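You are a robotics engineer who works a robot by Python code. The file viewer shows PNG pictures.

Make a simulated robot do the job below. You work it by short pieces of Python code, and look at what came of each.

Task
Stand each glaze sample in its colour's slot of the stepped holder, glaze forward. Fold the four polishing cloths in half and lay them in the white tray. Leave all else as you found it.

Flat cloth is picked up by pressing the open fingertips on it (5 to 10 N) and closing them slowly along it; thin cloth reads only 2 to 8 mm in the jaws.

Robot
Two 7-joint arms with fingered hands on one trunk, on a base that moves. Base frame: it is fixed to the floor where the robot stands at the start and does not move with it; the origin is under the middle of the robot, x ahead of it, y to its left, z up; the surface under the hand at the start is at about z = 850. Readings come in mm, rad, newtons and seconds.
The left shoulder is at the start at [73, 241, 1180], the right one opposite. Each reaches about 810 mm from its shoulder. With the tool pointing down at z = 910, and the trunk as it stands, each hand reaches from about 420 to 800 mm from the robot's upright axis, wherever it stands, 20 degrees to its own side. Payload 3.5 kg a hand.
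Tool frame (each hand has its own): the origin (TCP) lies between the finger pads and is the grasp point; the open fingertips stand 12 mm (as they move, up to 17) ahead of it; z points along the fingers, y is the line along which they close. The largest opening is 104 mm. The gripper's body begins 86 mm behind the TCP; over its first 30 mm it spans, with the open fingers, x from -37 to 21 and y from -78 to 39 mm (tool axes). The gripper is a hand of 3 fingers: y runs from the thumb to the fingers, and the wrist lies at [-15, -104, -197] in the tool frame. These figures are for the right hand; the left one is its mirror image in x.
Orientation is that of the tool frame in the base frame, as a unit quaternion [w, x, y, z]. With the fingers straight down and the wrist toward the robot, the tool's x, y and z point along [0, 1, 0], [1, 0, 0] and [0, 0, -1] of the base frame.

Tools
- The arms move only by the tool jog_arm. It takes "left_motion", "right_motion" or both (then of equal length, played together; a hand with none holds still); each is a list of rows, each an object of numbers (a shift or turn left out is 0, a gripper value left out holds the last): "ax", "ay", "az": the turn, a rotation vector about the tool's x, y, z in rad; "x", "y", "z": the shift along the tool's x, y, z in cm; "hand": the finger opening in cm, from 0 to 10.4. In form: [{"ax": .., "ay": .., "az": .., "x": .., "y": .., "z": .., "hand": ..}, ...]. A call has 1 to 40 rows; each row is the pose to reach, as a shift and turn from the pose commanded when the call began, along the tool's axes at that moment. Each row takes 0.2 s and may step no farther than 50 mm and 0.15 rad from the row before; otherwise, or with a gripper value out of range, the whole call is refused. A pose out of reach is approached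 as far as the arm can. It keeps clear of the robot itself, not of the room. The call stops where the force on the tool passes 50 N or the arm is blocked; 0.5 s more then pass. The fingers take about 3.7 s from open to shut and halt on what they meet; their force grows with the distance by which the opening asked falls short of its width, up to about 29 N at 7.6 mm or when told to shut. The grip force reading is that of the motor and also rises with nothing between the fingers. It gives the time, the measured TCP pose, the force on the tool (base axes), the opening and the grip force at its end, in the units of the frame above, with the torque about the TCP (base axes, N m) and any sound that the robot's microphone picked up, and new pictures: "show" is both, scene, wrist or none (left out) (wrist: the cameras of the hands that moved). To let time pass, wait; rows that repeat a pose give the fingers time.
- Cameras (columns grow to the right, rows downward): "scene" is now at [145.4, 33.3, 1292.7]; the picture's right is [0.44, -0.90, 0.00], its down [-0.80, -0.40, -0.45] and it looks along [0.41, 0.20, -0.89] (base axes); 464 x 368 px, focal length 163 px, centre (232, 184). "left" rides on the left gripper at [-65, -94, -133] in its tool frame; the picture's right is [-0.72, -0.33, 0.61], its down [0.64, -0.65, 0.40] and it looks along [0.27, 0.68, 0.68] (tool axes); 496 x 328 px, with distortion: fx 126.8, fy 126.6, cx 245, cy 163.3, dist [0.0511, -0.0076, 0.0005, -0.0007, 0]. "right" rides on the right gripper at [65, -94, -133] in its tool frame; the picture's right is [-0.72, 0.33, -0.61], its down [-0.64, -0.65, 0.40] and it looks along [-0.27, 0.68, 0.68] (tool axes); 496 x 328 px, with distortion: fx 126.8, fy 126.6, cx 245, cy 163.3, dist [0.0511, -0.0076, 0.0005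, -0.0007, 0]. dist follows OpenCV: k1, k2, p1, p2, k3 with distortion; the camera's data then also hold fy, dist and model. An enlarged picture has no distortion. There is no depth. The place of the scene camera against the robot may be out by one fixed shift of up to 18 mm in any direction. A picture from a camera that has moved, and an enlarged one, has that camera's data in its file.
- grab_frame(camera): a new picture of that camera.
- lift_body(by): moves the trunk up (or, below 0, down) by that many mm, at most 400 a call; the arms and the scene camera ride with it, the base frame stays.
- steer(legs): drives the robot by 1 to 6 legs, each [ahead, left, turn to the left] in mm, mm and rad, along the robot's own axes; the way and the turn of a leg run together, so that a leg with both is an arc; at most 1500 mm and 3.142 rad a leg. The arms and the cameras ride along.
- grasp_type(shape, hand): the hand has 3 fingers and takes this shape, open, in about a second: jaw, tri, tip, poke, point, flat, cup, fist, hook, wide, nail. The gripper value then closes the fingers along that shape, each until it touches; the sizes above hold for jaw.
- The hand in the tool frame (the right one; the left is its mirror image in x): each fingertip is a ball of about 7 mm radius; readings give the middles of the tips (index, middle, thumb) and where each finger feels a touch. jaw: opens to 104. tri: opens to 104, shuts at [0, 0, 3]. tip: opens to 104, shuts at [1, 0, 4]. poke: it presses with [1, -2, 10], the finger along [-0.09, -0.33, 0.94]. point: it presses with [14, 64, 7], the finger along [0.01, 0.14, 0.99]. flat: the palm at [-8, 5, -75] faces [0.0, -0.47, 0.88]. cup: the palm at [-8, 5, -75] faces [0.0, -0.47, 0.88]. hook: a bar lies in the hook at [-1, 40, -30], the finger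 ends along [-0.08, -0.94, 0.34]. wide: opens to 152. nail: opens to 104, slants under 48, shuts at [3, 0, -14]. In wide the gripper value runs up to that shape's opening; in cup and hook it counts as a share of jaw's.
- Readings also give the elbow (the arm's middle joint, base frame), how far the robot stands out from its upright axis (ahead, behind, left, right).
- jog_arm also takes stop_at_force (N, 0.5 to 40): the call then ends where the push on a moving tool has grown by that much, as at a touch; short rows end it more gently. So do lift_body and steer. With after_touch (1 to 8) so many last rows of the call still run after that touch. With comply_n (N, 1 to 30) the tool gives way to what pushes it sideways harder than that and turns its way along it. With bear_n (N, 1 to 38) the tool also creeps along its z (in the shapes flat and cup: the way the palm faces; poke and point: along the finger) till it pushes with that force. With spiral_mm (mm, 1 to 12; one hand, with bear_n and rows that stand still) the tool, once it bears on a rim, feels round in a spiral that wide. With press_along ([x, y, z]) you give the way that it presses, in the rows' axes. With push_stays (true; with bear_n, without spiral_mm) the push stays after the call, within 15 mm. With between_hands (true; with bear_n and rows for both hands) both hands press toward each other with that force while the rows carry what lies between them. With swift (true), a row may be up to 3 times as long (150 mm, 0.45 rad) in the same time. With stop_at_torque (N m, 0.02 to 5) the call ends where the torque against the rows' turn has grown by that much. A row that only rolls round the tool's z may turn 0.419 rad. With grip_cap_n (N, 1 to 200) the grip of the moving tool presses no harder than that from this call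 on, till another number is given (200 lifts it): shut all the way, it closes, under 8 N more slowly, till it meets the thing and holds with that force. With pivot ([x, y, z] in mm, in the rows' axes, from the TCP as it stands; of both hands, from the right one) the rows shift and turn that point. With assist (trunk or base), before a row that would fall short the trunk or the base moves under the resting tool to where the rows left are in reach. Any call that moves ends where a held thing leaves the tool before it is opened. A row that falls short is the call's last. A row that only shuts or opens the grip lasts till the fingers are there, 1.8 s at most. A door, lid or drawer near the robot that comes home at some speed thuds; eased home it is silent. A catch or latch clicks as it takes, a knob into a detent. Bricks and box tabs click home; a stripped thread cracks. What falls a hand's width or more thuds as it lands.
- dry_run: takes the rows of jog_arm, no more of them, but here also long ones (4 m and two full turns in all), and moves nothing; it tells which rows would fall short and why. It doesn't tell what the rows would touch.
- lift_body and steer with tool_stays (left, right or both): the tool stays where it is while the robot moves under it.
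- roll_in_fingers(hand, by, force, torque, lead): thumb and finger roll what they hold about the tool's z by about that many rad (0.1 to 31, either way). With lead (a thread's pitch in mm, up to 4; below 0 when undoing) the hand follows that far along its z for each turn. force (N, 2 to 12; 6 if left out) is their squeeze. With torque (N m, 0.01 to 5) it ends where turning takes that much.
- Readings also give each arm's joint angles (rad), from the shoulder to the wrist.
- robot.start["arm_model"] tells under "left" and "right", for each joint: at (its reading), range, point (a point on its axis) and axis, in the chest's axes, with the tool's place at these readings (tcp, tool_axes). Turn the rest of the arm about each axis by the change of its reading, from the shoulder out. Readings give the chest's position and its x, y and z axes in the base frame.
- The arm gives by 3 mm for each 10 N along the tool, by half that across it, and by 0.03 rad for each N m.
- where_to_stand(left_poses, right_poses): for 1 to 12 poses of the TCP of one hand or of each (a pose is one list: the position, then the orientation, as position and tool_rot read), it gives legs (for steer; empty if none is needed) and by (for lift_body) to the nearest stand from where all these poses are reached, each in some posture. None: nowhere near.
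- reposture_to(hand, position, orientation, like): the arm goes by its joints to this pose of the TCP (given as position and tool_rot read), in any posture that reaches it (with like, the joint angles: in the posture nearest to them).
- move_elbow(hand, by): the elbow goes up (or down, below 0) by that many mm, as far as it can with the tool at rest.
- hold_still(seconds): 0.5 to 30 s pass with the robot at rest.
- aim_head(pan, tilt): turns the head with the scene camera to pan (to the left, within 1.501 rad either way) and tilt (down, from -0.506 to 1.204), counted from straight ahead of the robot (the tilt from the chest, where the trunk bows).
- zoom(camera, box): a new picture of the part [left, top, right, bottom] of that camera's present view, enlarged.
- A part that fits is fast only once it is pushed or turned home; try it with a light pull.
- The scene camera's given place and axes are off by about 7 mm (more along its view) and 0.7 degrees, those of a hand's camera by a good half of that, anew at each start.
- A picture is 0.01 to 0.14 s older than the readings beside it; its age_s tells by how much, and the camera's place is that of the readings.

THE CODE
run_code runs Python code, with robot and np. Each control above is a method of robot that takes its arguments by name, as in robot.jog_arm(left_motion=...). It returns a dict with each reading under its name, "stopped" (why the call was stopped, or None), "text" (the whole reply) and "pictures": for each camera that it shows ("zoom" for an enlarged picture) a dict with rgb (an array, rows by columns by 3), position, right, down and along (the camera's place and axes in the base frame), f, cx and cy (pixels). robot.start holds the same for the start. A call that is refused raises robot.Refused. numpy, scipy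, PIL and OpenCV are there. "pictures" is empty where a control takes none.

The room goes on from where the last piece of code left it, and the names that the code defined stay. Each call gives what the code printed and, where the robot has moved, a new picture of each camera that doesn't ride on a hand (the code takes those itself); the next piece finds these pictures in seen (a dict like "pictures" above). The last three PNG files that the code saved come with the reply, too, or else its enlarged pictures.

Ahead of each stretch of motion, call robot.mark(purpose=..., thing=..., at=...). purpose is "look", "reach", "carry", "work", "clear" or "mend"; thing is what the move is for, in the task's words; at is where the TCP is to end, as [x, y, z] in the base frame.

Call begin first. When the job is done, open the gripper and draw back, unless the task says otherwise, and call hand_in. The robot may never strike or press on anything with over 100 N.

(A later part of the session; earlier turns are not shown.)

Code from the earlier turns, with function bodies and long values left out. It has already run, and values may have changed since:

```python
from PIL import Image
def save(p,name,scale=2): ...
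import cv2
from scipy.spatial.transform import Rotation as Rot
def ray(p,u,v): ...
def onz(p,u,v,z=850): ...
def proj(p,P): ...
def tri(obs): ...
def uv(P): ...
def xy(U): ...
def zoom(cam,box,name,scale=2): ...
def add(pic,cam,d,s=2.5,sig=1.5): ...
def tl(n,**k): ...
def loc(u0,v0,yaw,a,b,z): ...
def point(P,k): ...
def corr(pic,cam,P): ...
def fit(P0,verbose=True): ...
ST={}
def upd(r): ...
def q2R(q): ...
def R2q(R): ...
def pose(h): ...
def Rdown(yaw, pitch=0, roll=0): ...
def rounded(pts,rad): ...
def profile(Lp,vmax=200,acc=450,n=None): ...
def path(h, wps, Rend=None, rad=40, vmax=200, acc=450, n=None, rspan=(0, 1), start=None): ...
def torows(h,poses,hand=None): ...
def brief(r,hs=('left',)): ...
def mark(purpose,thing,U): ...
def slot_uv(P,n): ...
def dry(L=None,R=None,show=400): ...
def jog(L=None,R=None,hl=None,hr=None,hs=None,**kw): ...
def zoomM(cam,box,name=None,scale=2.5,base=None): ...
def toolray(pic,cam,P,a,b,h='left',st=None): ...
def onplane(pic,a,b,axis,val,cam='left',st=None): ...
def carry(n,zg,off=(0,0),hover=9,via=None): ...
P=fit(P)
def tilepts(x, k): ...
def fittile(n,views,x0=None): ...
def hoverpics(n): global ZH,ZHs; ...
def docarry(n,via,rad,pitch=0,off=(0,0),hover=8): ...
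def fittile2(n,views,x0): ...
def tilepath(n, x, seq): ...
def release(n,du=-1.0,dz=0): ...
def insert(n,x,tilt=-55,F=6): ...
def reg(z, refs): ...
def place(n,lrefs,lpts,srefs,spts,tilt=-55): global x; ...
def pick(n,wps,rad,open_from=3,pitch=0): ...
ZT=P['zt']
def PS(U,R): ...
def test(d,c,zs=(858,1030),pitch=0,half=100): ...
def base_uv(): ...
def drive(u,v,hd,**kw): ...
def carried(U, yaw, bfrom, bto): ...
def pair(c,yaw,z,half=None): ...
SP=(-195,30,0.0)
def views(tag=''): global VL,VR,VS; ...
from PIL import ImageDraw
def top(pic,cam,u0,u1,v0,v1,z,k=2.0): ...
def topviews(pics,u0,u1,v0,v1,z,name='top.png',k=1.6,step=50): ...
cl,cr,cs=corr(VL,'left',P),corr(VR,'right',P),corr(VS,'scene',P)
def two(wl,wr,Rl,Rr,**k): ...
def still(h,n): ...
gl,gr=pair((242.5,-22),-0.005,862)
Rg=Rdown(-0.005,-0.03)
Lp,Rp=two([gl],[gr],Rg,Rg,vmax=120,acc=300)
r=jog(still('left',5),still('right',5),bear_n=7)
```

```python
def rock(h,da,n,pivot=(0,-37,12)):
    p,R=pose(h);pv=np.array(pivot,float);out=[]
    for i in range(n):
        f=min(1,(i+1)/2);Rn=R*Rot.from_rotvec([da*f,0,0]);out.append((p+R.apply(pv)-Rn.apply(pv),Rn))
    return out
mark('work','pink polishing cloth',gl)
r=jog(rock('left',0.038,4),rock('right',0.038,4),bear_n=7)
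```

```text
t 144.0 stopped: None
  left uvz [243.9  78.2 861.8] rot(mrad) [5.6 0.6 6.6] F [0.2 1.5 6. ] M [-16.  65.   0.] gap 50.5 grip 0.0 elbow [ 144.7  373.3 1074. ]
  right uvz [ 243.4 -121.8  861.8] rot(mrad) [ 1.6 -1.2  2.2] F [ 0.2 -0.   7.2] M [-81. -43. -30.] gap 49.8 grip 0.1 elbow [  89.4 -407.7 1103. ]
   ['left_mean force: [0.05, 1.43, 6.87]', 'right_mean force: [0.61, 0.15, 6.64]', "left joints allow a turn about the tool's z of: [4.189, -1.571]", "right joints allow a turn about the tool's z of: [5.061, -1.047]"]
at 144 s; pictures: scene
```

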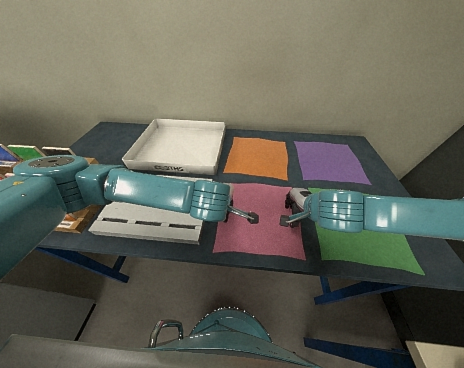

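```python
hs=[46,42,38,34,30,26,22,18,14,0,0]
mark('work','pink polishing cloth',gl)
r=jog(still('left',len(hs)),still('right',len(hs)),hl=hs,hr=hs,bear_n=7)
views()
topviews([(VS,'scene'),(VL,'left'),(VR,'right')],90,400,-175,135,ZT+1)
save(VL,'left.png',2.5);save(VR,'right.png',2.5)
```

```text
t 145.3 stopped: stopped in row 2 (right hand): the held thing left the tool; the commanded pose is now the measured one
  left uvz [245.2  77.5 862.2] rot(mrad) [-2.5 -3.1  6.6] F [ 0.9 -0.  -0.1] M [ 1. 51.  0.] gap 42.6 grip 0.1 elbow [ 144.7  373.3 1074. ]
  right uvz [ 243.5 -121.7  862. ] rot(mrad) [-1.2 -1.6  2.2] F [-1.   0.5  3.4] M [-91. -41. -40.] gap 39.5 grip 0.1 elbow [  89.4 -407.7 1103. ]
   ['left_mean force: [2.55, 0.37, 6.1]', 'right_mean force: [1.14, 0.78, 4.37]', "left joints allow a turn about the tool's z of: [4.189, -1.571]", "right joints allow a turn about the tool's z of: [5.061, -1.047]", 'stopped in row 2 (right hand): the held thing left the tool; the commanded pose is now the measured one']
at 146 s; pictures: scene, top.png, left.png, right.png
```

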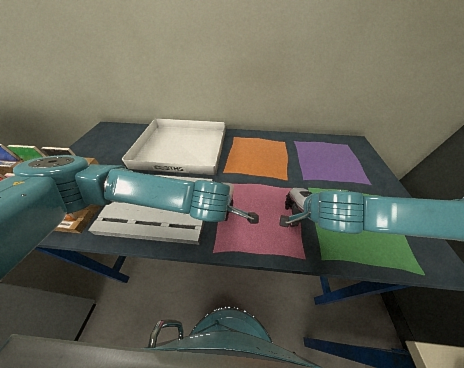

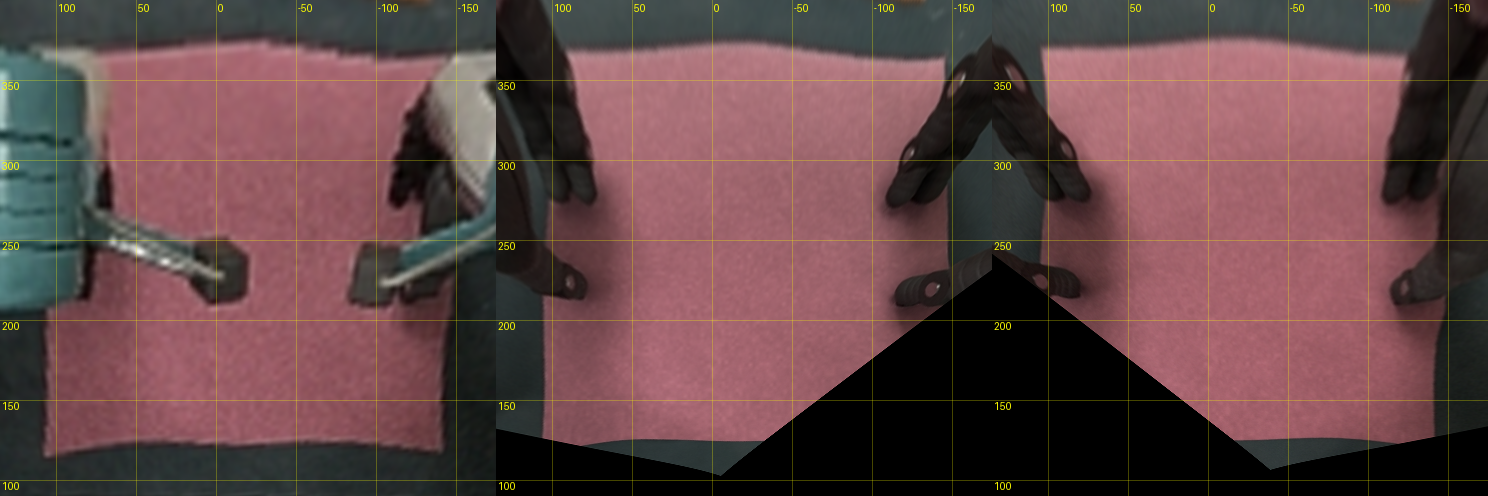

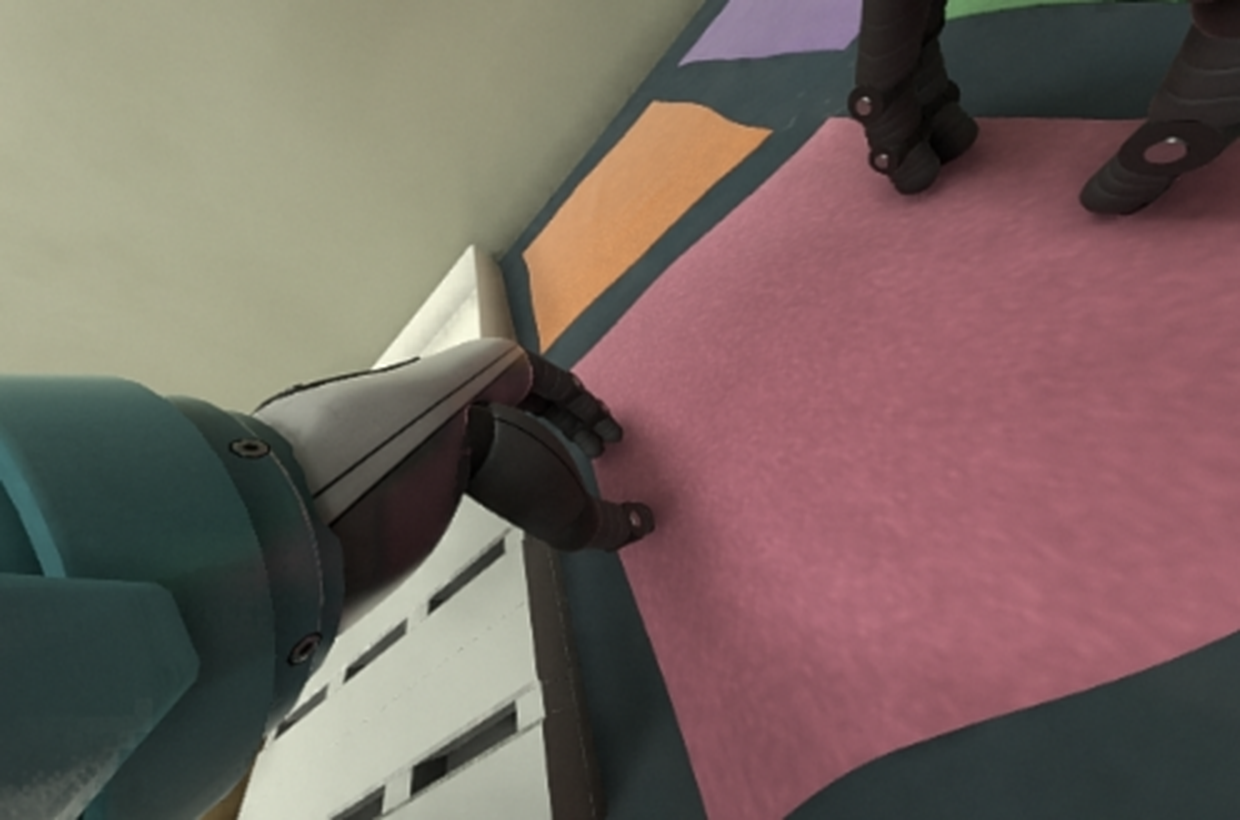

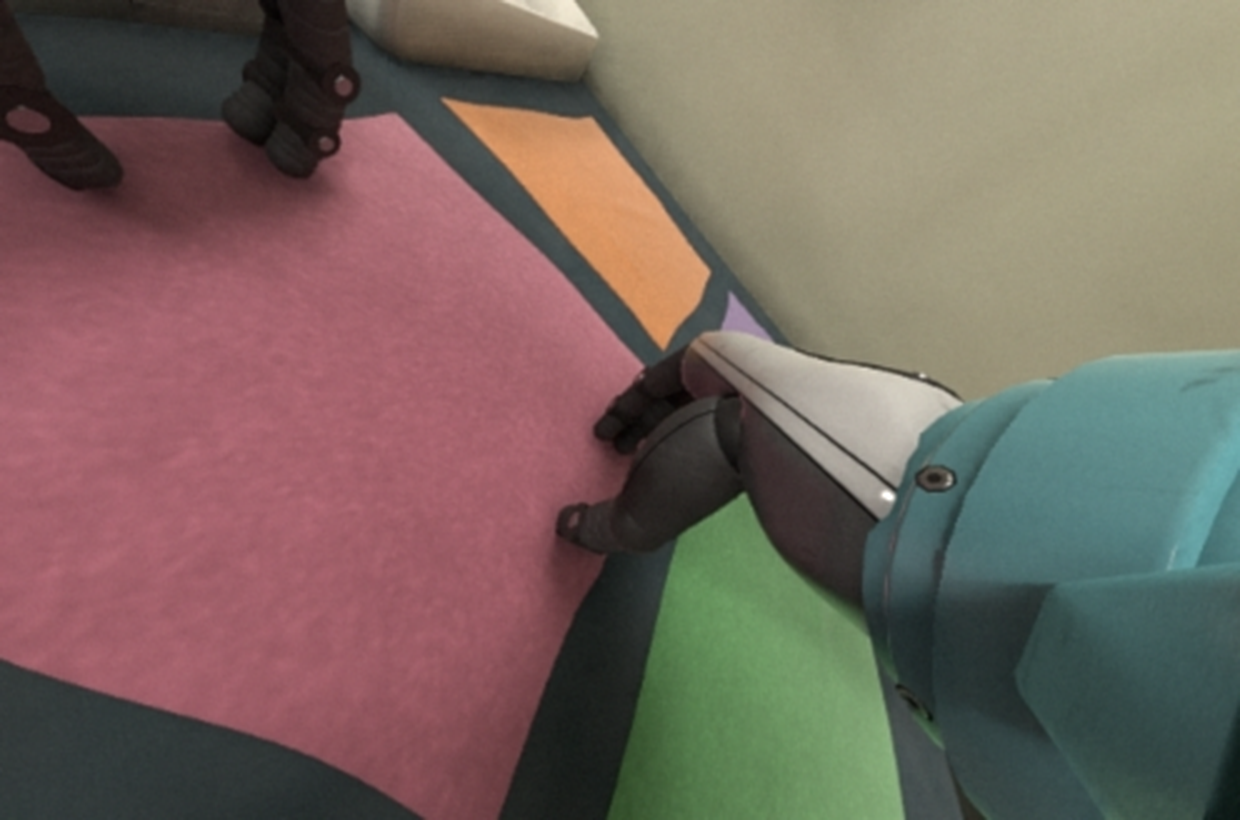

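```python
hs=[None,None,None,0,0,0]
mark('work','pink polishing cloth',gl)
r=jog(still('left',len(hs)),still('right',len(hs)),hl=hs,hr=hs,bear_n=8)
print(r['left_fingertips'],r['right_fingertips'])
views()
topviews([(VS,'scene'),(VL,'left'),(VR,'right')],90,400,-175,135,ZT+1)
save(VL,'left.png',2.5);save(VR,'right.png',2.5)
```

```text
t 148.0 stopped: stopped in row 4 (left hand): the held thing left the tool; the commanded pose is now the measured one
  left uvz [246.1  77.3 861.5] rot(mrad) [-3.7 -4.7  6.6] F [ 0.5 -0.   8.1] M [100.  80.  10.] gap 7.6 grip 0.1 elbow [ 143.8  373.5 1073. ]
  right uvz [ 243.1 -121.   860.7] rot(mrad) [ 0.3 -2.8  2.2] F [0.5 1.  1.8] M [-56.  23. -30.] gap 11.8 grip 28.8 elbow [  89.4 -407.7 1102. ]
   ['left_mean force: [1.09, 0.45, 7.09]', 'left_touch: [-, -, [-4.3, -13.7, 12.4]]', 'right_mean force: [0.03, 0.18, 7.37]', "left joints allow a turn about the tool's z of: [1.222, -1.571]", "right joints allow a turn about the tool's z of: [5.061, -1.047]", 'stopped in row 4 (left hand): the held thing left the tool; the commanded pose is now the measured one']
[[-6.4, 10.9, 3.6], [10.7, 8.3, 3.8], [0.6, -10.1, 1.7]] [[6.2, -2.5, 0.1], [-10.1, 13.0, 0.8], [-4.1, 2.0, -4.7]]
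at 148 s; pictures: scene, top.png, left.png, right.png
```

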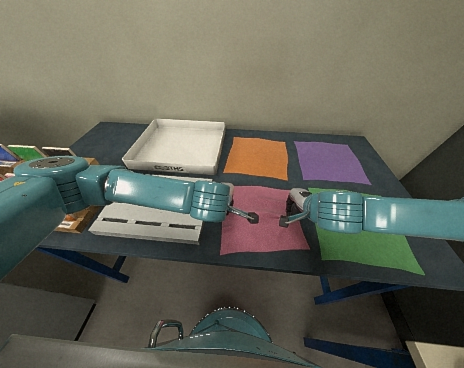

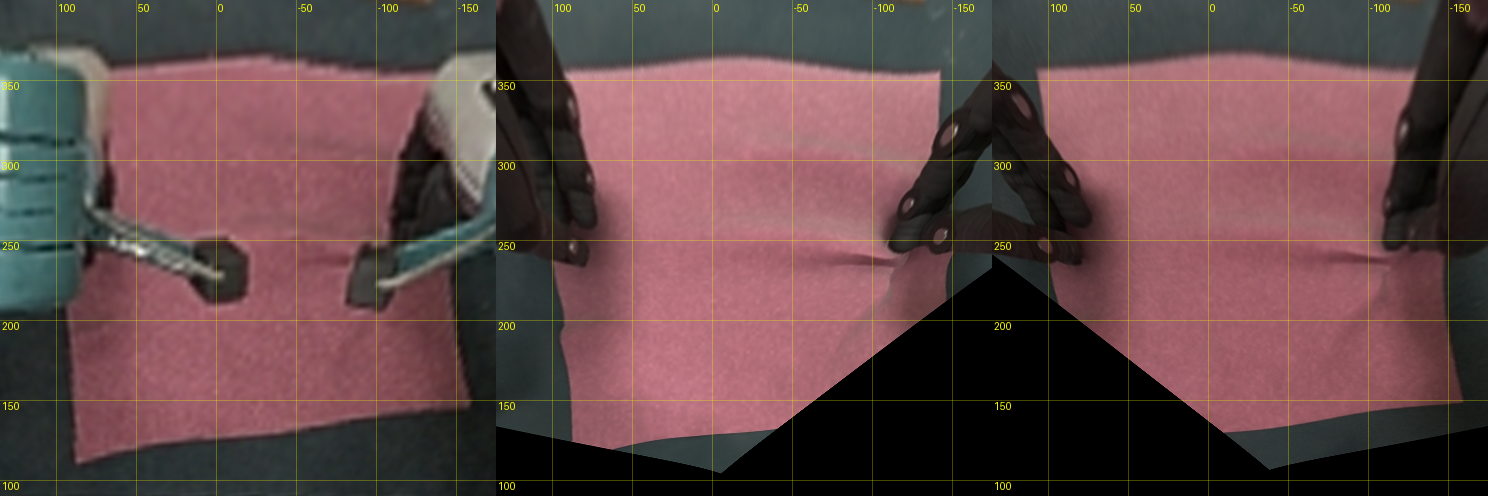

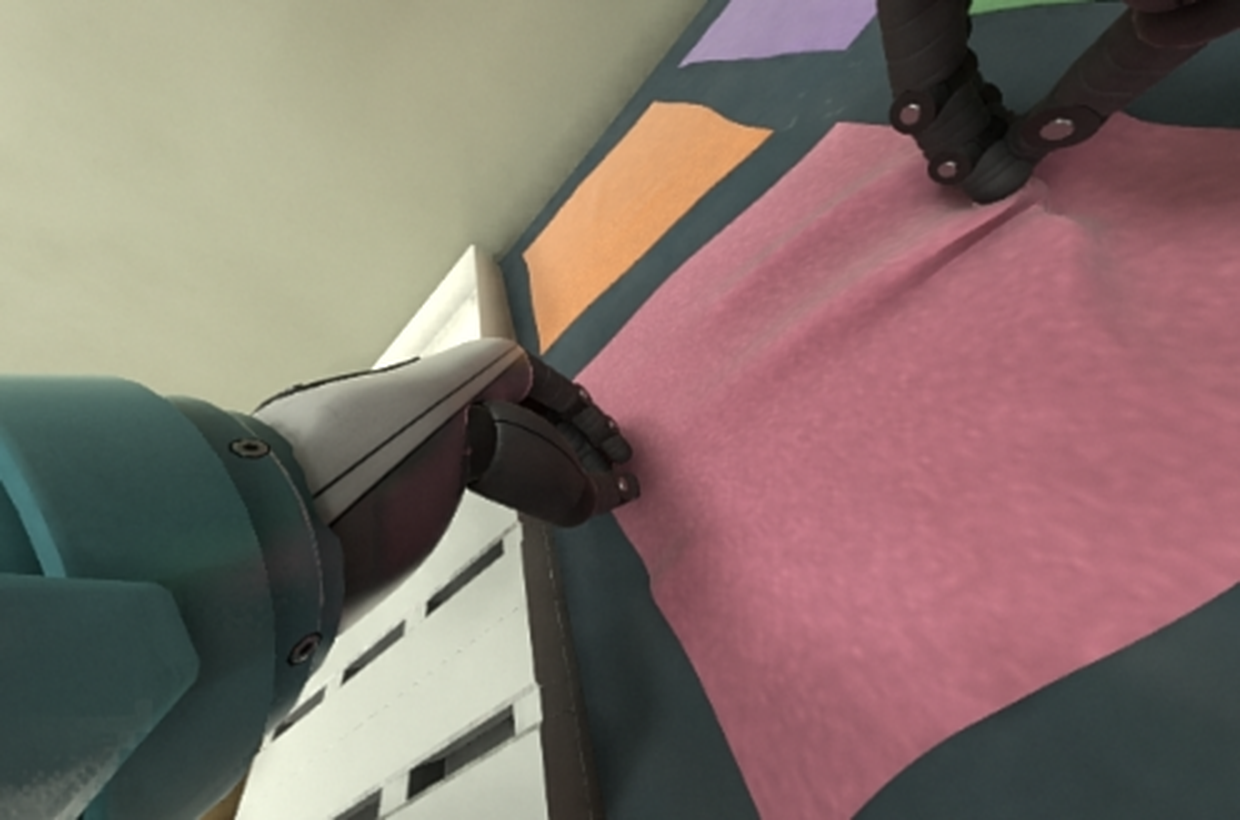

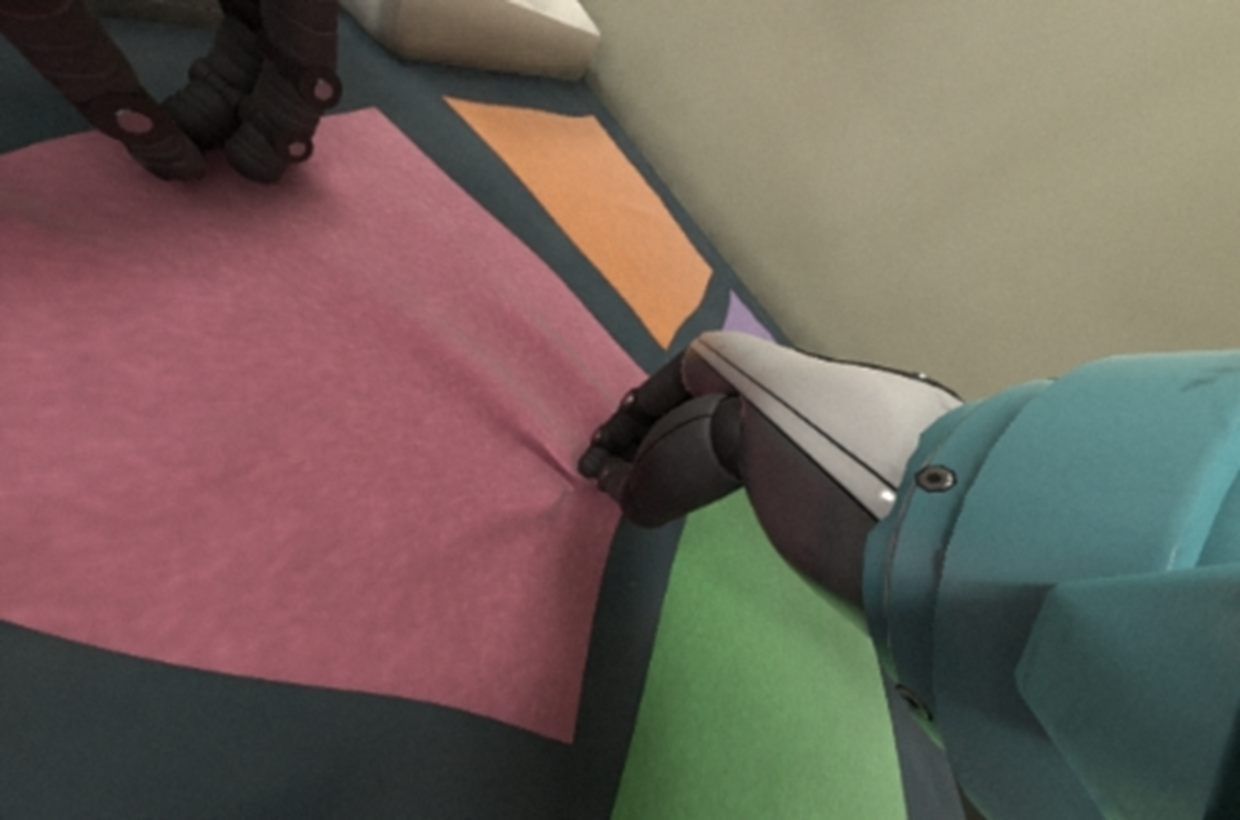

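```python
Za=zoomM('left',[345,20,465,105],'z1.png',base=VL)
Zb=zoomM('right',[15,15,150,100],'z2.png',base=VR)
Zc_=zoomM('right',[205,150,290,220],'z3.png',base=VR)
```

```text
at 148 s; pictures: z1.png, z2.png, z3.png
```

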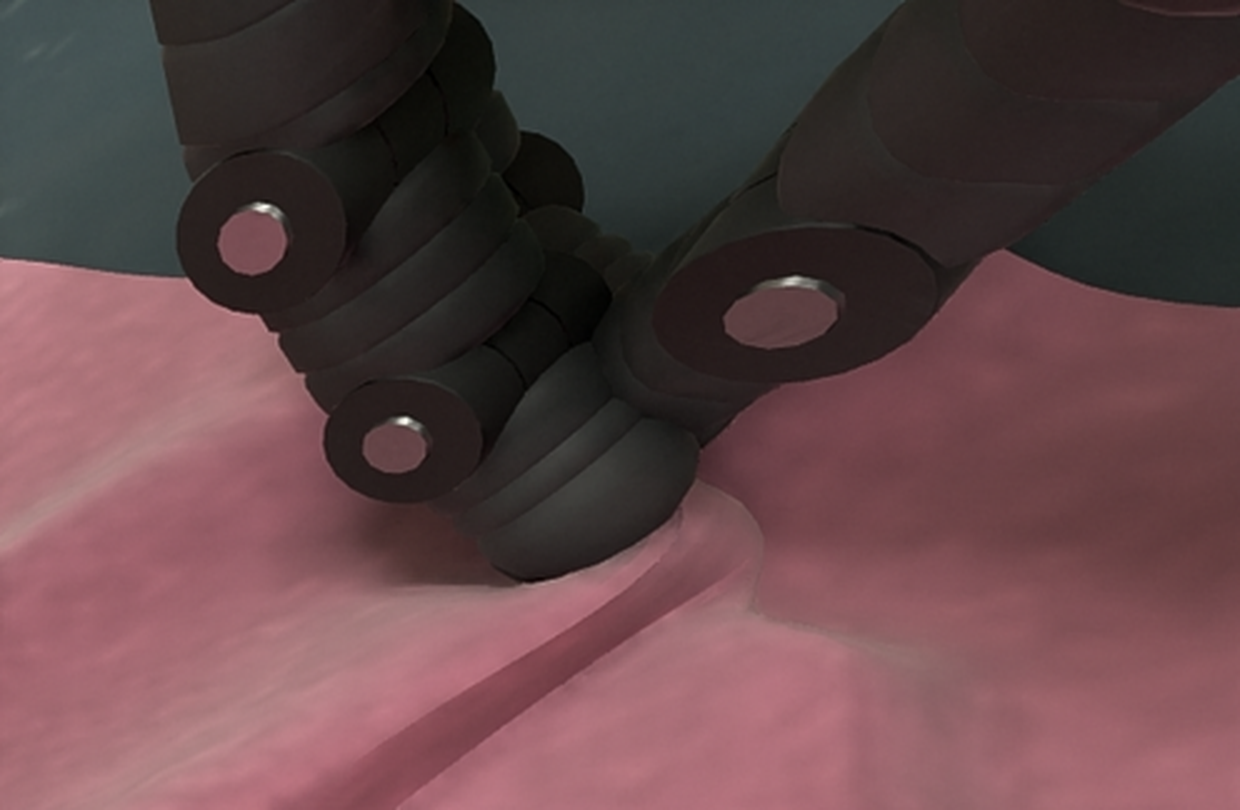

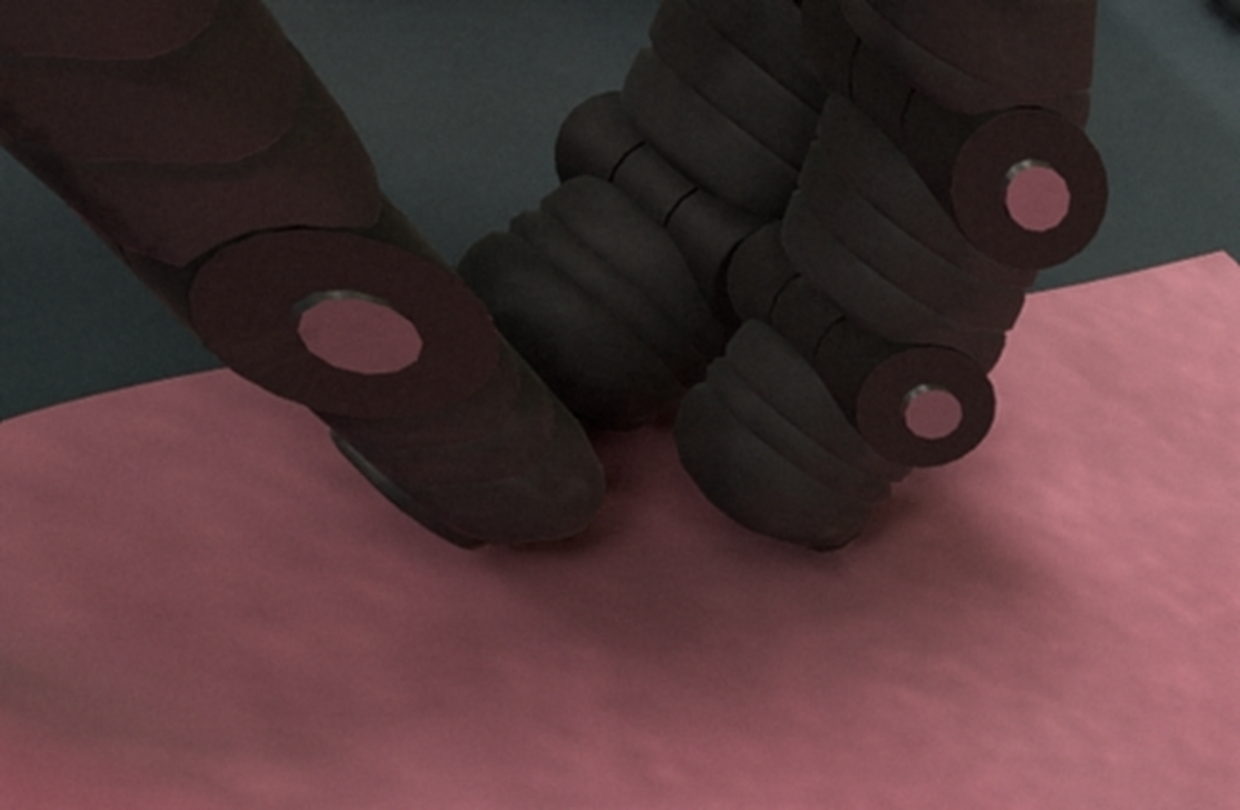

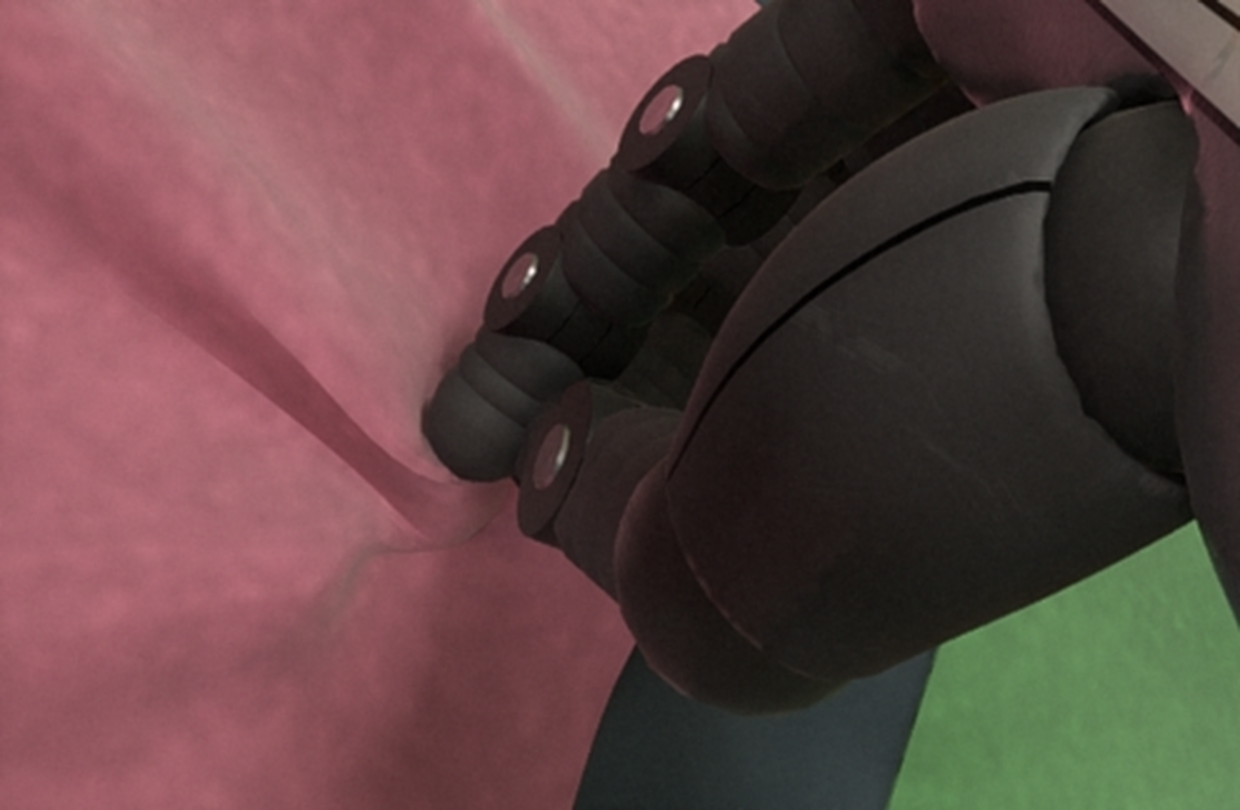

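```python
p=uv(pose('left')[0]);Rl=Rdown(-0.005,0.004)
W=[[p[0],p[1],867],[243,76,870],[240,75,871]]+[[240-i*1.0,75-i*.2,871] for i in range(1,9)]+[[231.5,73,867],[231.5,73,863]]
Lp=[(xy(w),Rl) for w in W]
mark('mend','pink polishing cloth',W[-1])
r=jog(Lp,hl=[None]+[80]*(len(Lp)-1),grip_cap_n=14)
r=jog(still('left',4),bear_n=7)
print(r['left_fingertips'])
```

```text
t 151.1 stopped: None
  left uvz [232.1  73.1 861.8] rot(mrad) [-1.9  4.1  6.6] F [1.  0.3 5. ] M [ 25. -26. -10.] gap 81.3 grip 7.1 elbow [ 144.4  367.2 1068. ]
   ["left joints allow a turn about the tool's z of: [4.363, -1.396]"]
t 152.1 stopped: None
  left uvz [232.9  73.  861.4] rot(mrad) [-3.1  2.5  6.6] F [ 2.7 -0.4  6.6] M [ -9. -39. -60.] gap 69.2 grip 0.9 elbow [ 144.4  367.2 1068. ]
   ['left_mean force: [1.95, 0.65, 5.81]', 'right_mean force: [0.03, 0.77, 2.39]', "left joints allow a turn about the tool's z of: [4.363, -1.396]"]
[[-5.4, 42.0, 3.9], [10.7, 43.5, 2.6], [0.9, -42.0, 3.4]]
at 152 s; pictures: scene
```

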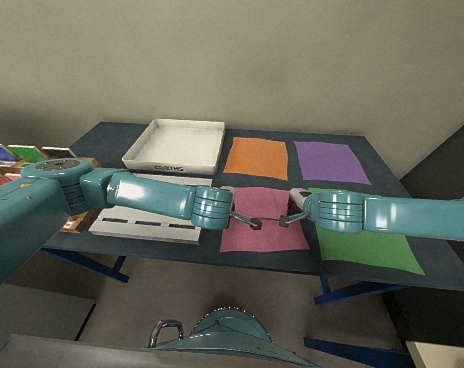

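```python
mark('work','pink polishing cloth',W[-1])
r=jog(still('left',4),hl=[None,0,0,0],bear_n=7,hs=['left','right'])
print(r['left_fingertips'],r['right_fingertips'])
views()
topviews([(VS,'scene'),(VL,'left'),(VR,'right')],90,400,-175,135,ZT+1)
save(VR,'right.png',2.5)
Zb=zoomM('right',[15,15,150,100],'z2.png',base=VR)
```

```text
t 153.6 stopped: None
  left uvz [232.7  72.6 860.5] rot(mrad) [-1.6  1.2  3.8] F [1.4 0.2 4.5] M [-23.  36. -20.] gap 28.1 grip 13.8 elbow [ 144.4  367.2 1068. ]
  right uvz [ 243.3 -121.2  860.7] rot(mrad) [ 0.3 -2.8  2.2] F [0.2 0.5 2. ] M [-32.  38. -10.] gap 0.0 grip 28.7 elbow [  89.4 -407.7 1102. ]
   ['left_mean force: [2.27, 0.4, 5.97]', 'right_mean force: [0.12, 0.8, 2.23]', "left joints allow a turn about the tool's z of: [4.363, -1.396]"]
[[-4.5, 15.7, 2.1], [11.8, 19.0, 3.3], [-0.9, -8.7, -0.7]] [[4.8, -9.1, -0.8], [-12.0, 8.5, 2.3], [-5.3, 3.1, -3.2]]
at 154 s; pictures: scene, top.png, right.png, z2.png
```

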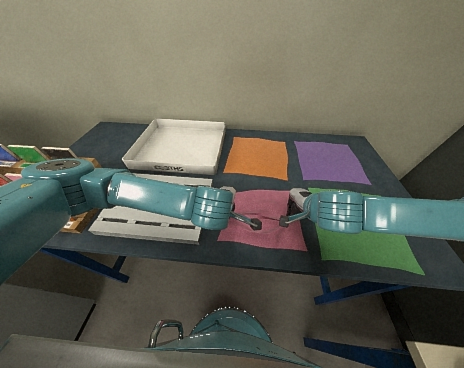

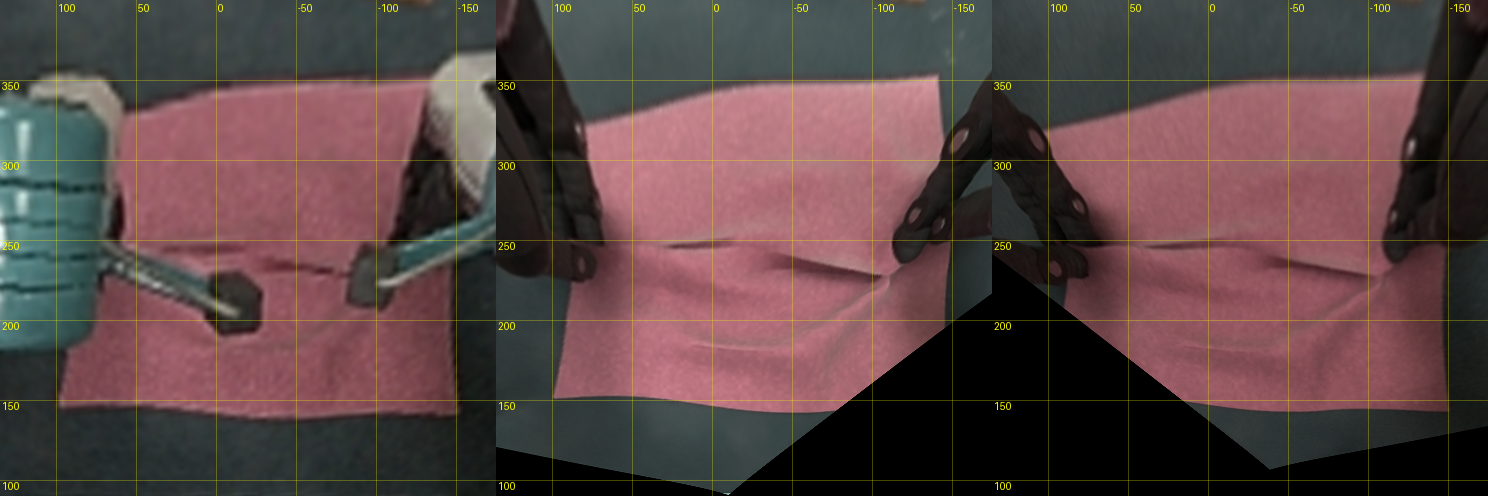

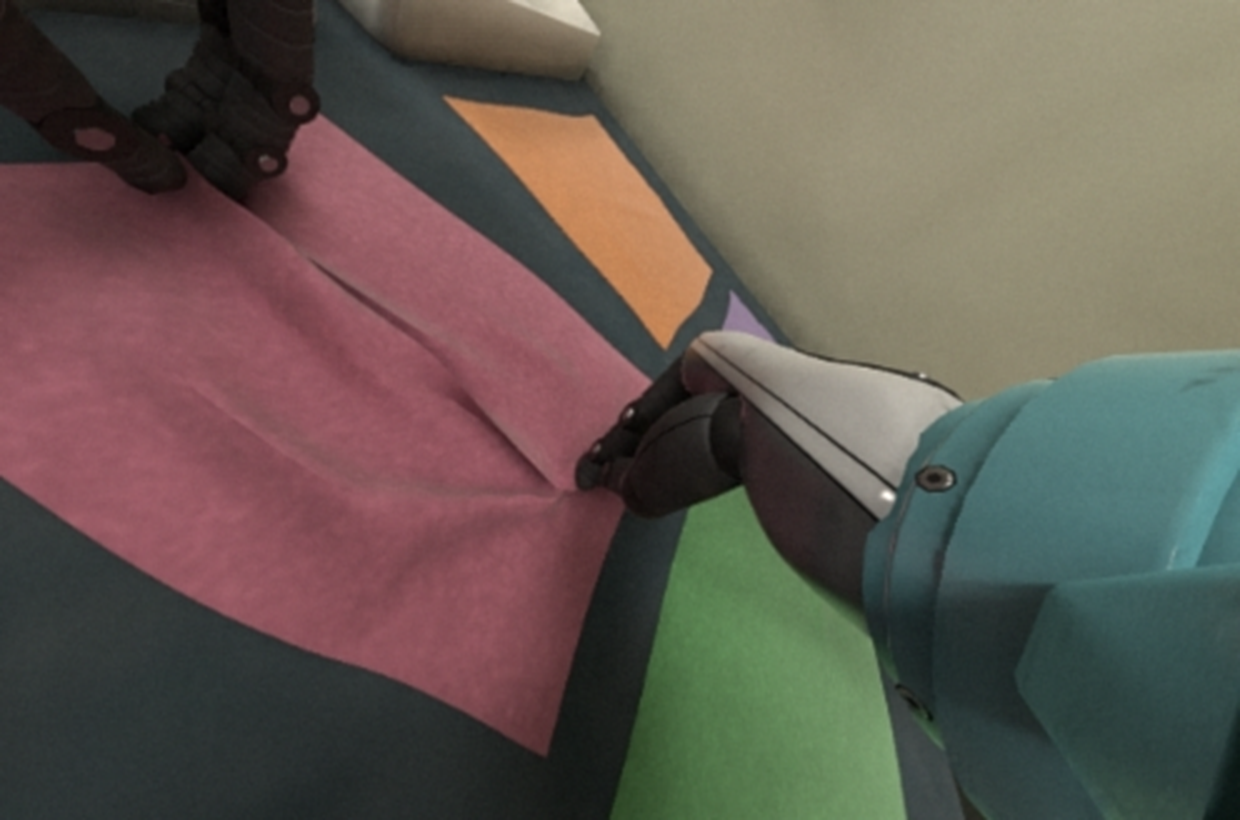

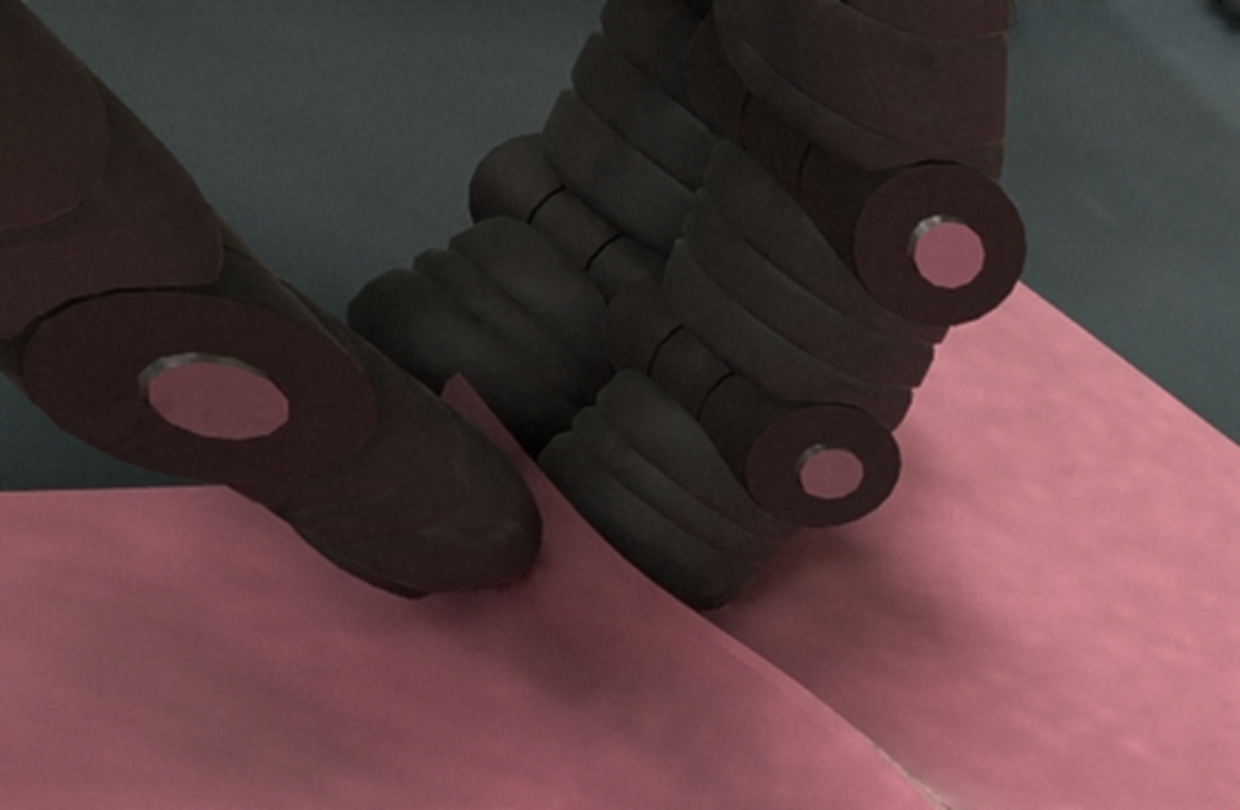

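```python
pl,pr=uv(pose('left')[0]),uv(pose('right')[0])
Lp,Rp=two([pl+[3,0,40]],[pr+[-3,0,40]],None,None,vmax=50,acc=120)
mark('work','pink polishing cloth',pl+[3,0,40])
r=jog(Lp,Rp,grip_cap_n=16)
print(r['left_fingertips'],r['right_fingertips'])
views()
```

```text
t 156.2 stopped: None
  left uvz [234.9  73.6 897.9] rot(mrad) [5.3 3.4 6.6] F [ 0.5 -0.5 -0.4] M [31. 44. 10.] gap 4.9 grip 15.9 elbow [ 150.7  367.8 1084. ]
  right uvz [ 240.3 -121.9  900.1] rot(mrad) [ 0.3 -2.8  1. ] F [0.1 0.2 0. ] M [-39.   9. -10.] gap 0.0 grip 16.6 elbow [  91.5 -412.3 1120. ]
   ["left joints allow a turn about the tool's z of: [4.363, -1.396]", "right joints allow a turn about the tool's z of: [5.061, -1.047]"]
[[-5.7, 9.1, 3.4], [11.2, 2.7, 1.8], [-0.6, -4.6, 0.9]] [[5.0, -7.0, 0.3], [-11.5, 8.9, 3.0], [-4.2, 2.7, -1.1]]
at 156 s; pictures: scene, scene.png, left.png, right.png
```

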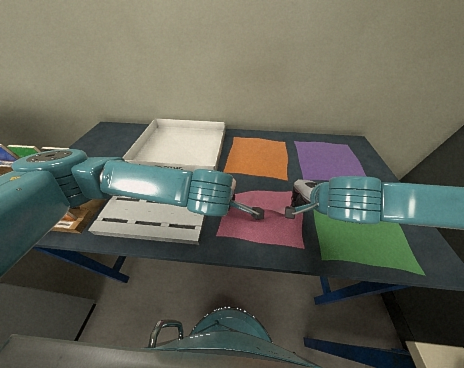

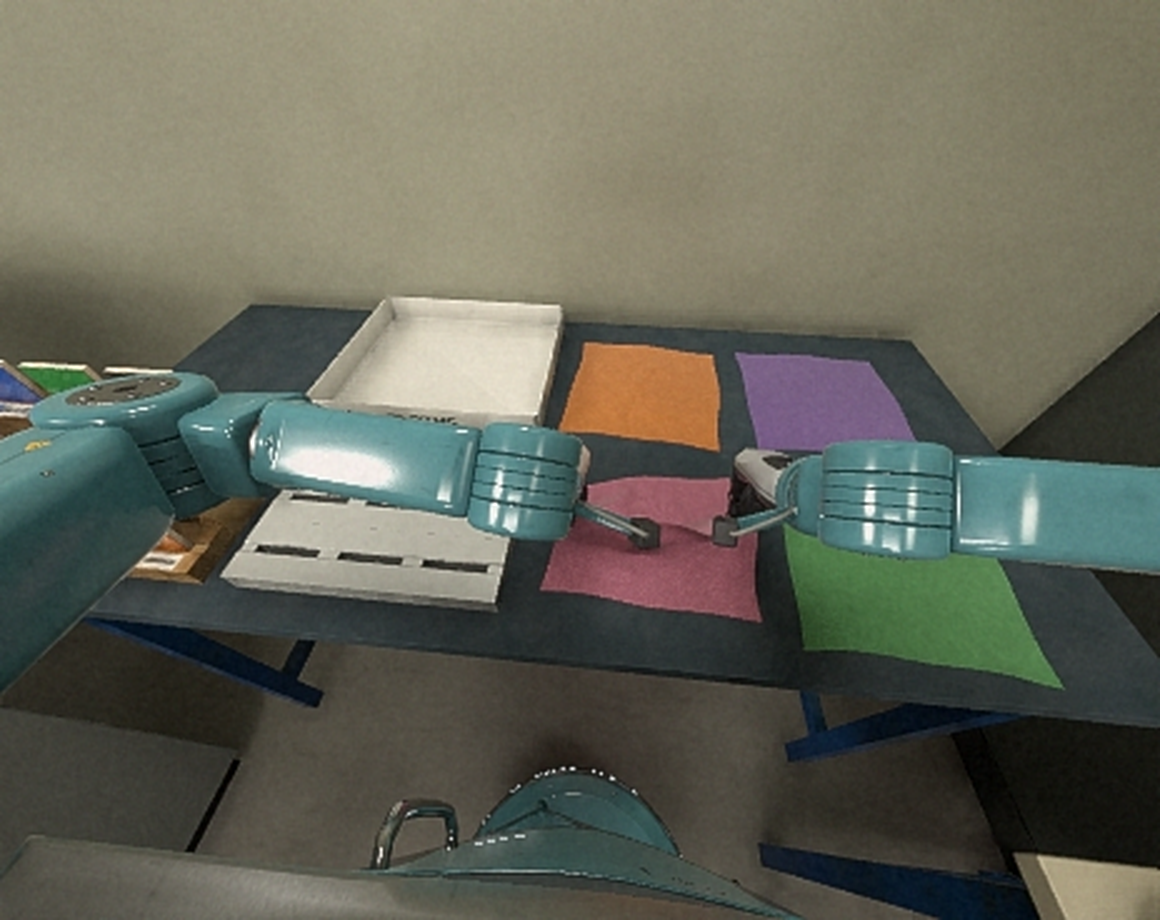

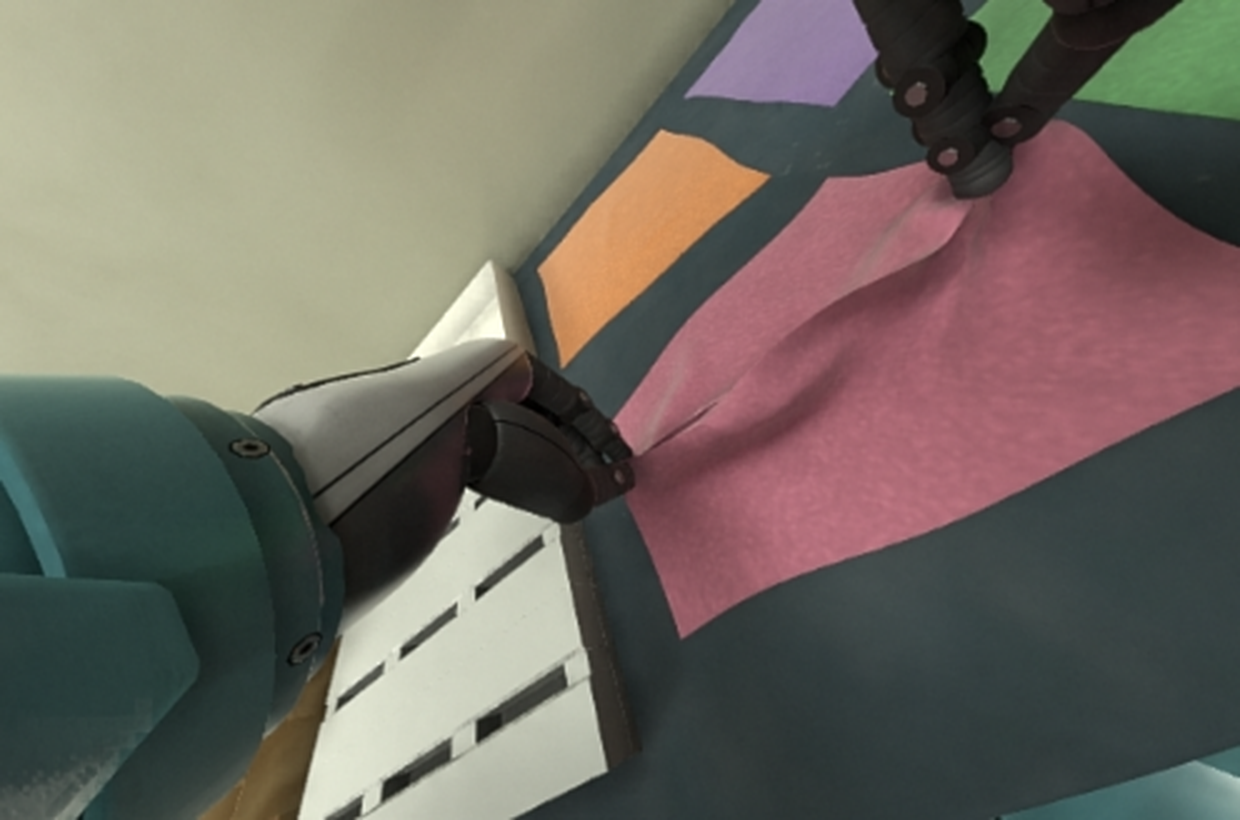

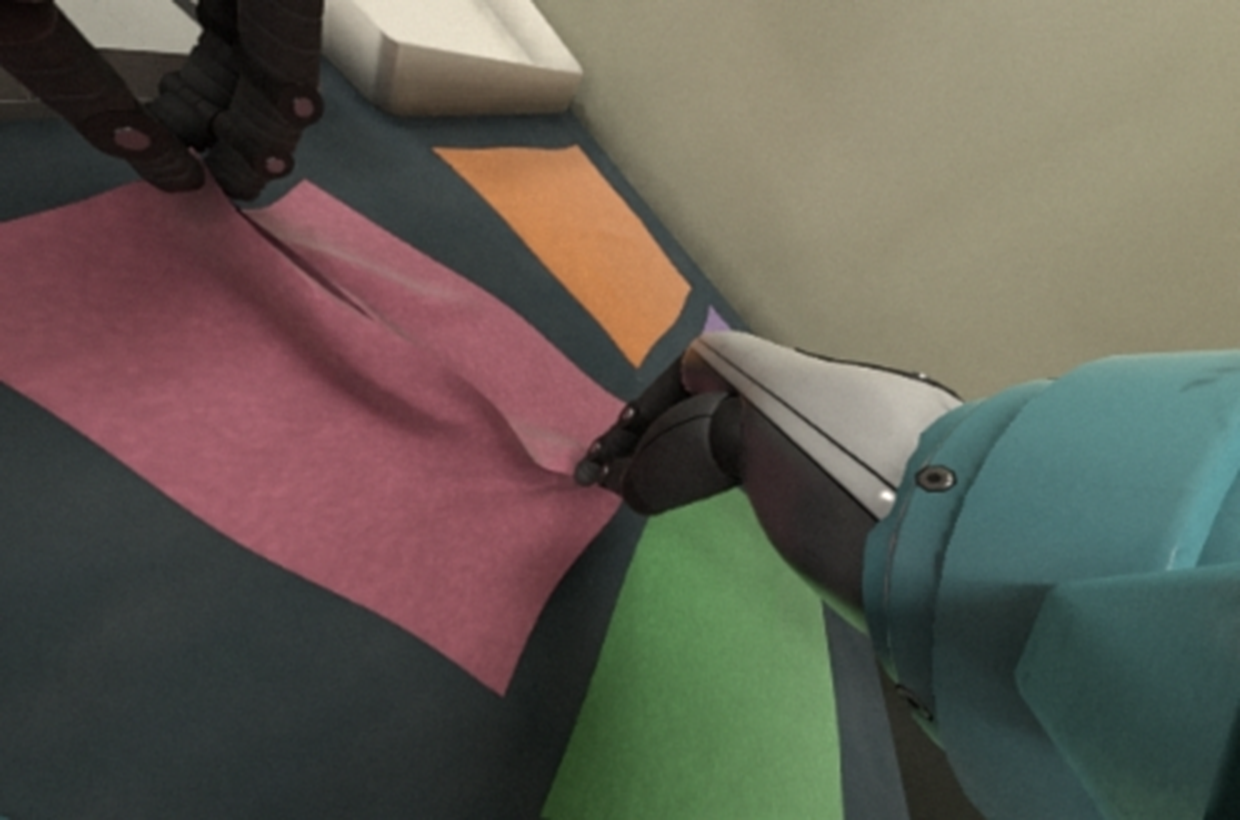

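```python
TS=(-20,110,0.2);TYAW=-0.018;TV=296
pl,pr=uv(pose('left')[0]),uv(pose('right')[0])
el,er=pair((455,TV),TYAW,1045,half=100)
(a,ya),(b,yb)=carried(el,TYAW,base_uv(),TS),carried(er,TYAW,base_uv(),TS)
print(a,b,ya)
ml,mr=pair((238,-24),-0.02,1010,half=100)
Lp,Rp=two([ml,a],[mr,b],Rdown(ya),Rdown(yb),rad=35,vmax=110,acc=160,rspan=(0.4,1))
print(len(Lp),[round(float(np.linalg.norm(l[0]-r_[0])),1) for l,r_ in zip(Lp,Rp)])
d=dry(Lp,Rp)
```

```text
[np.float64(332.94416612934157), np.float64(225.63261532104434), 1045] [np.float64(289.6886875244809), np.float64(30.366224022735025), 1045] -0.218
17 [195.7, 196.0, 196.5, 197.3, 198.1, 199.4, 201.0, 201.5, 200.9, 200.2, 199.7, 199.2, 198.8, 199.1, 199.6, 199.9, 200.0]
    every row is in reach
at 156 s; pictures: scene
```

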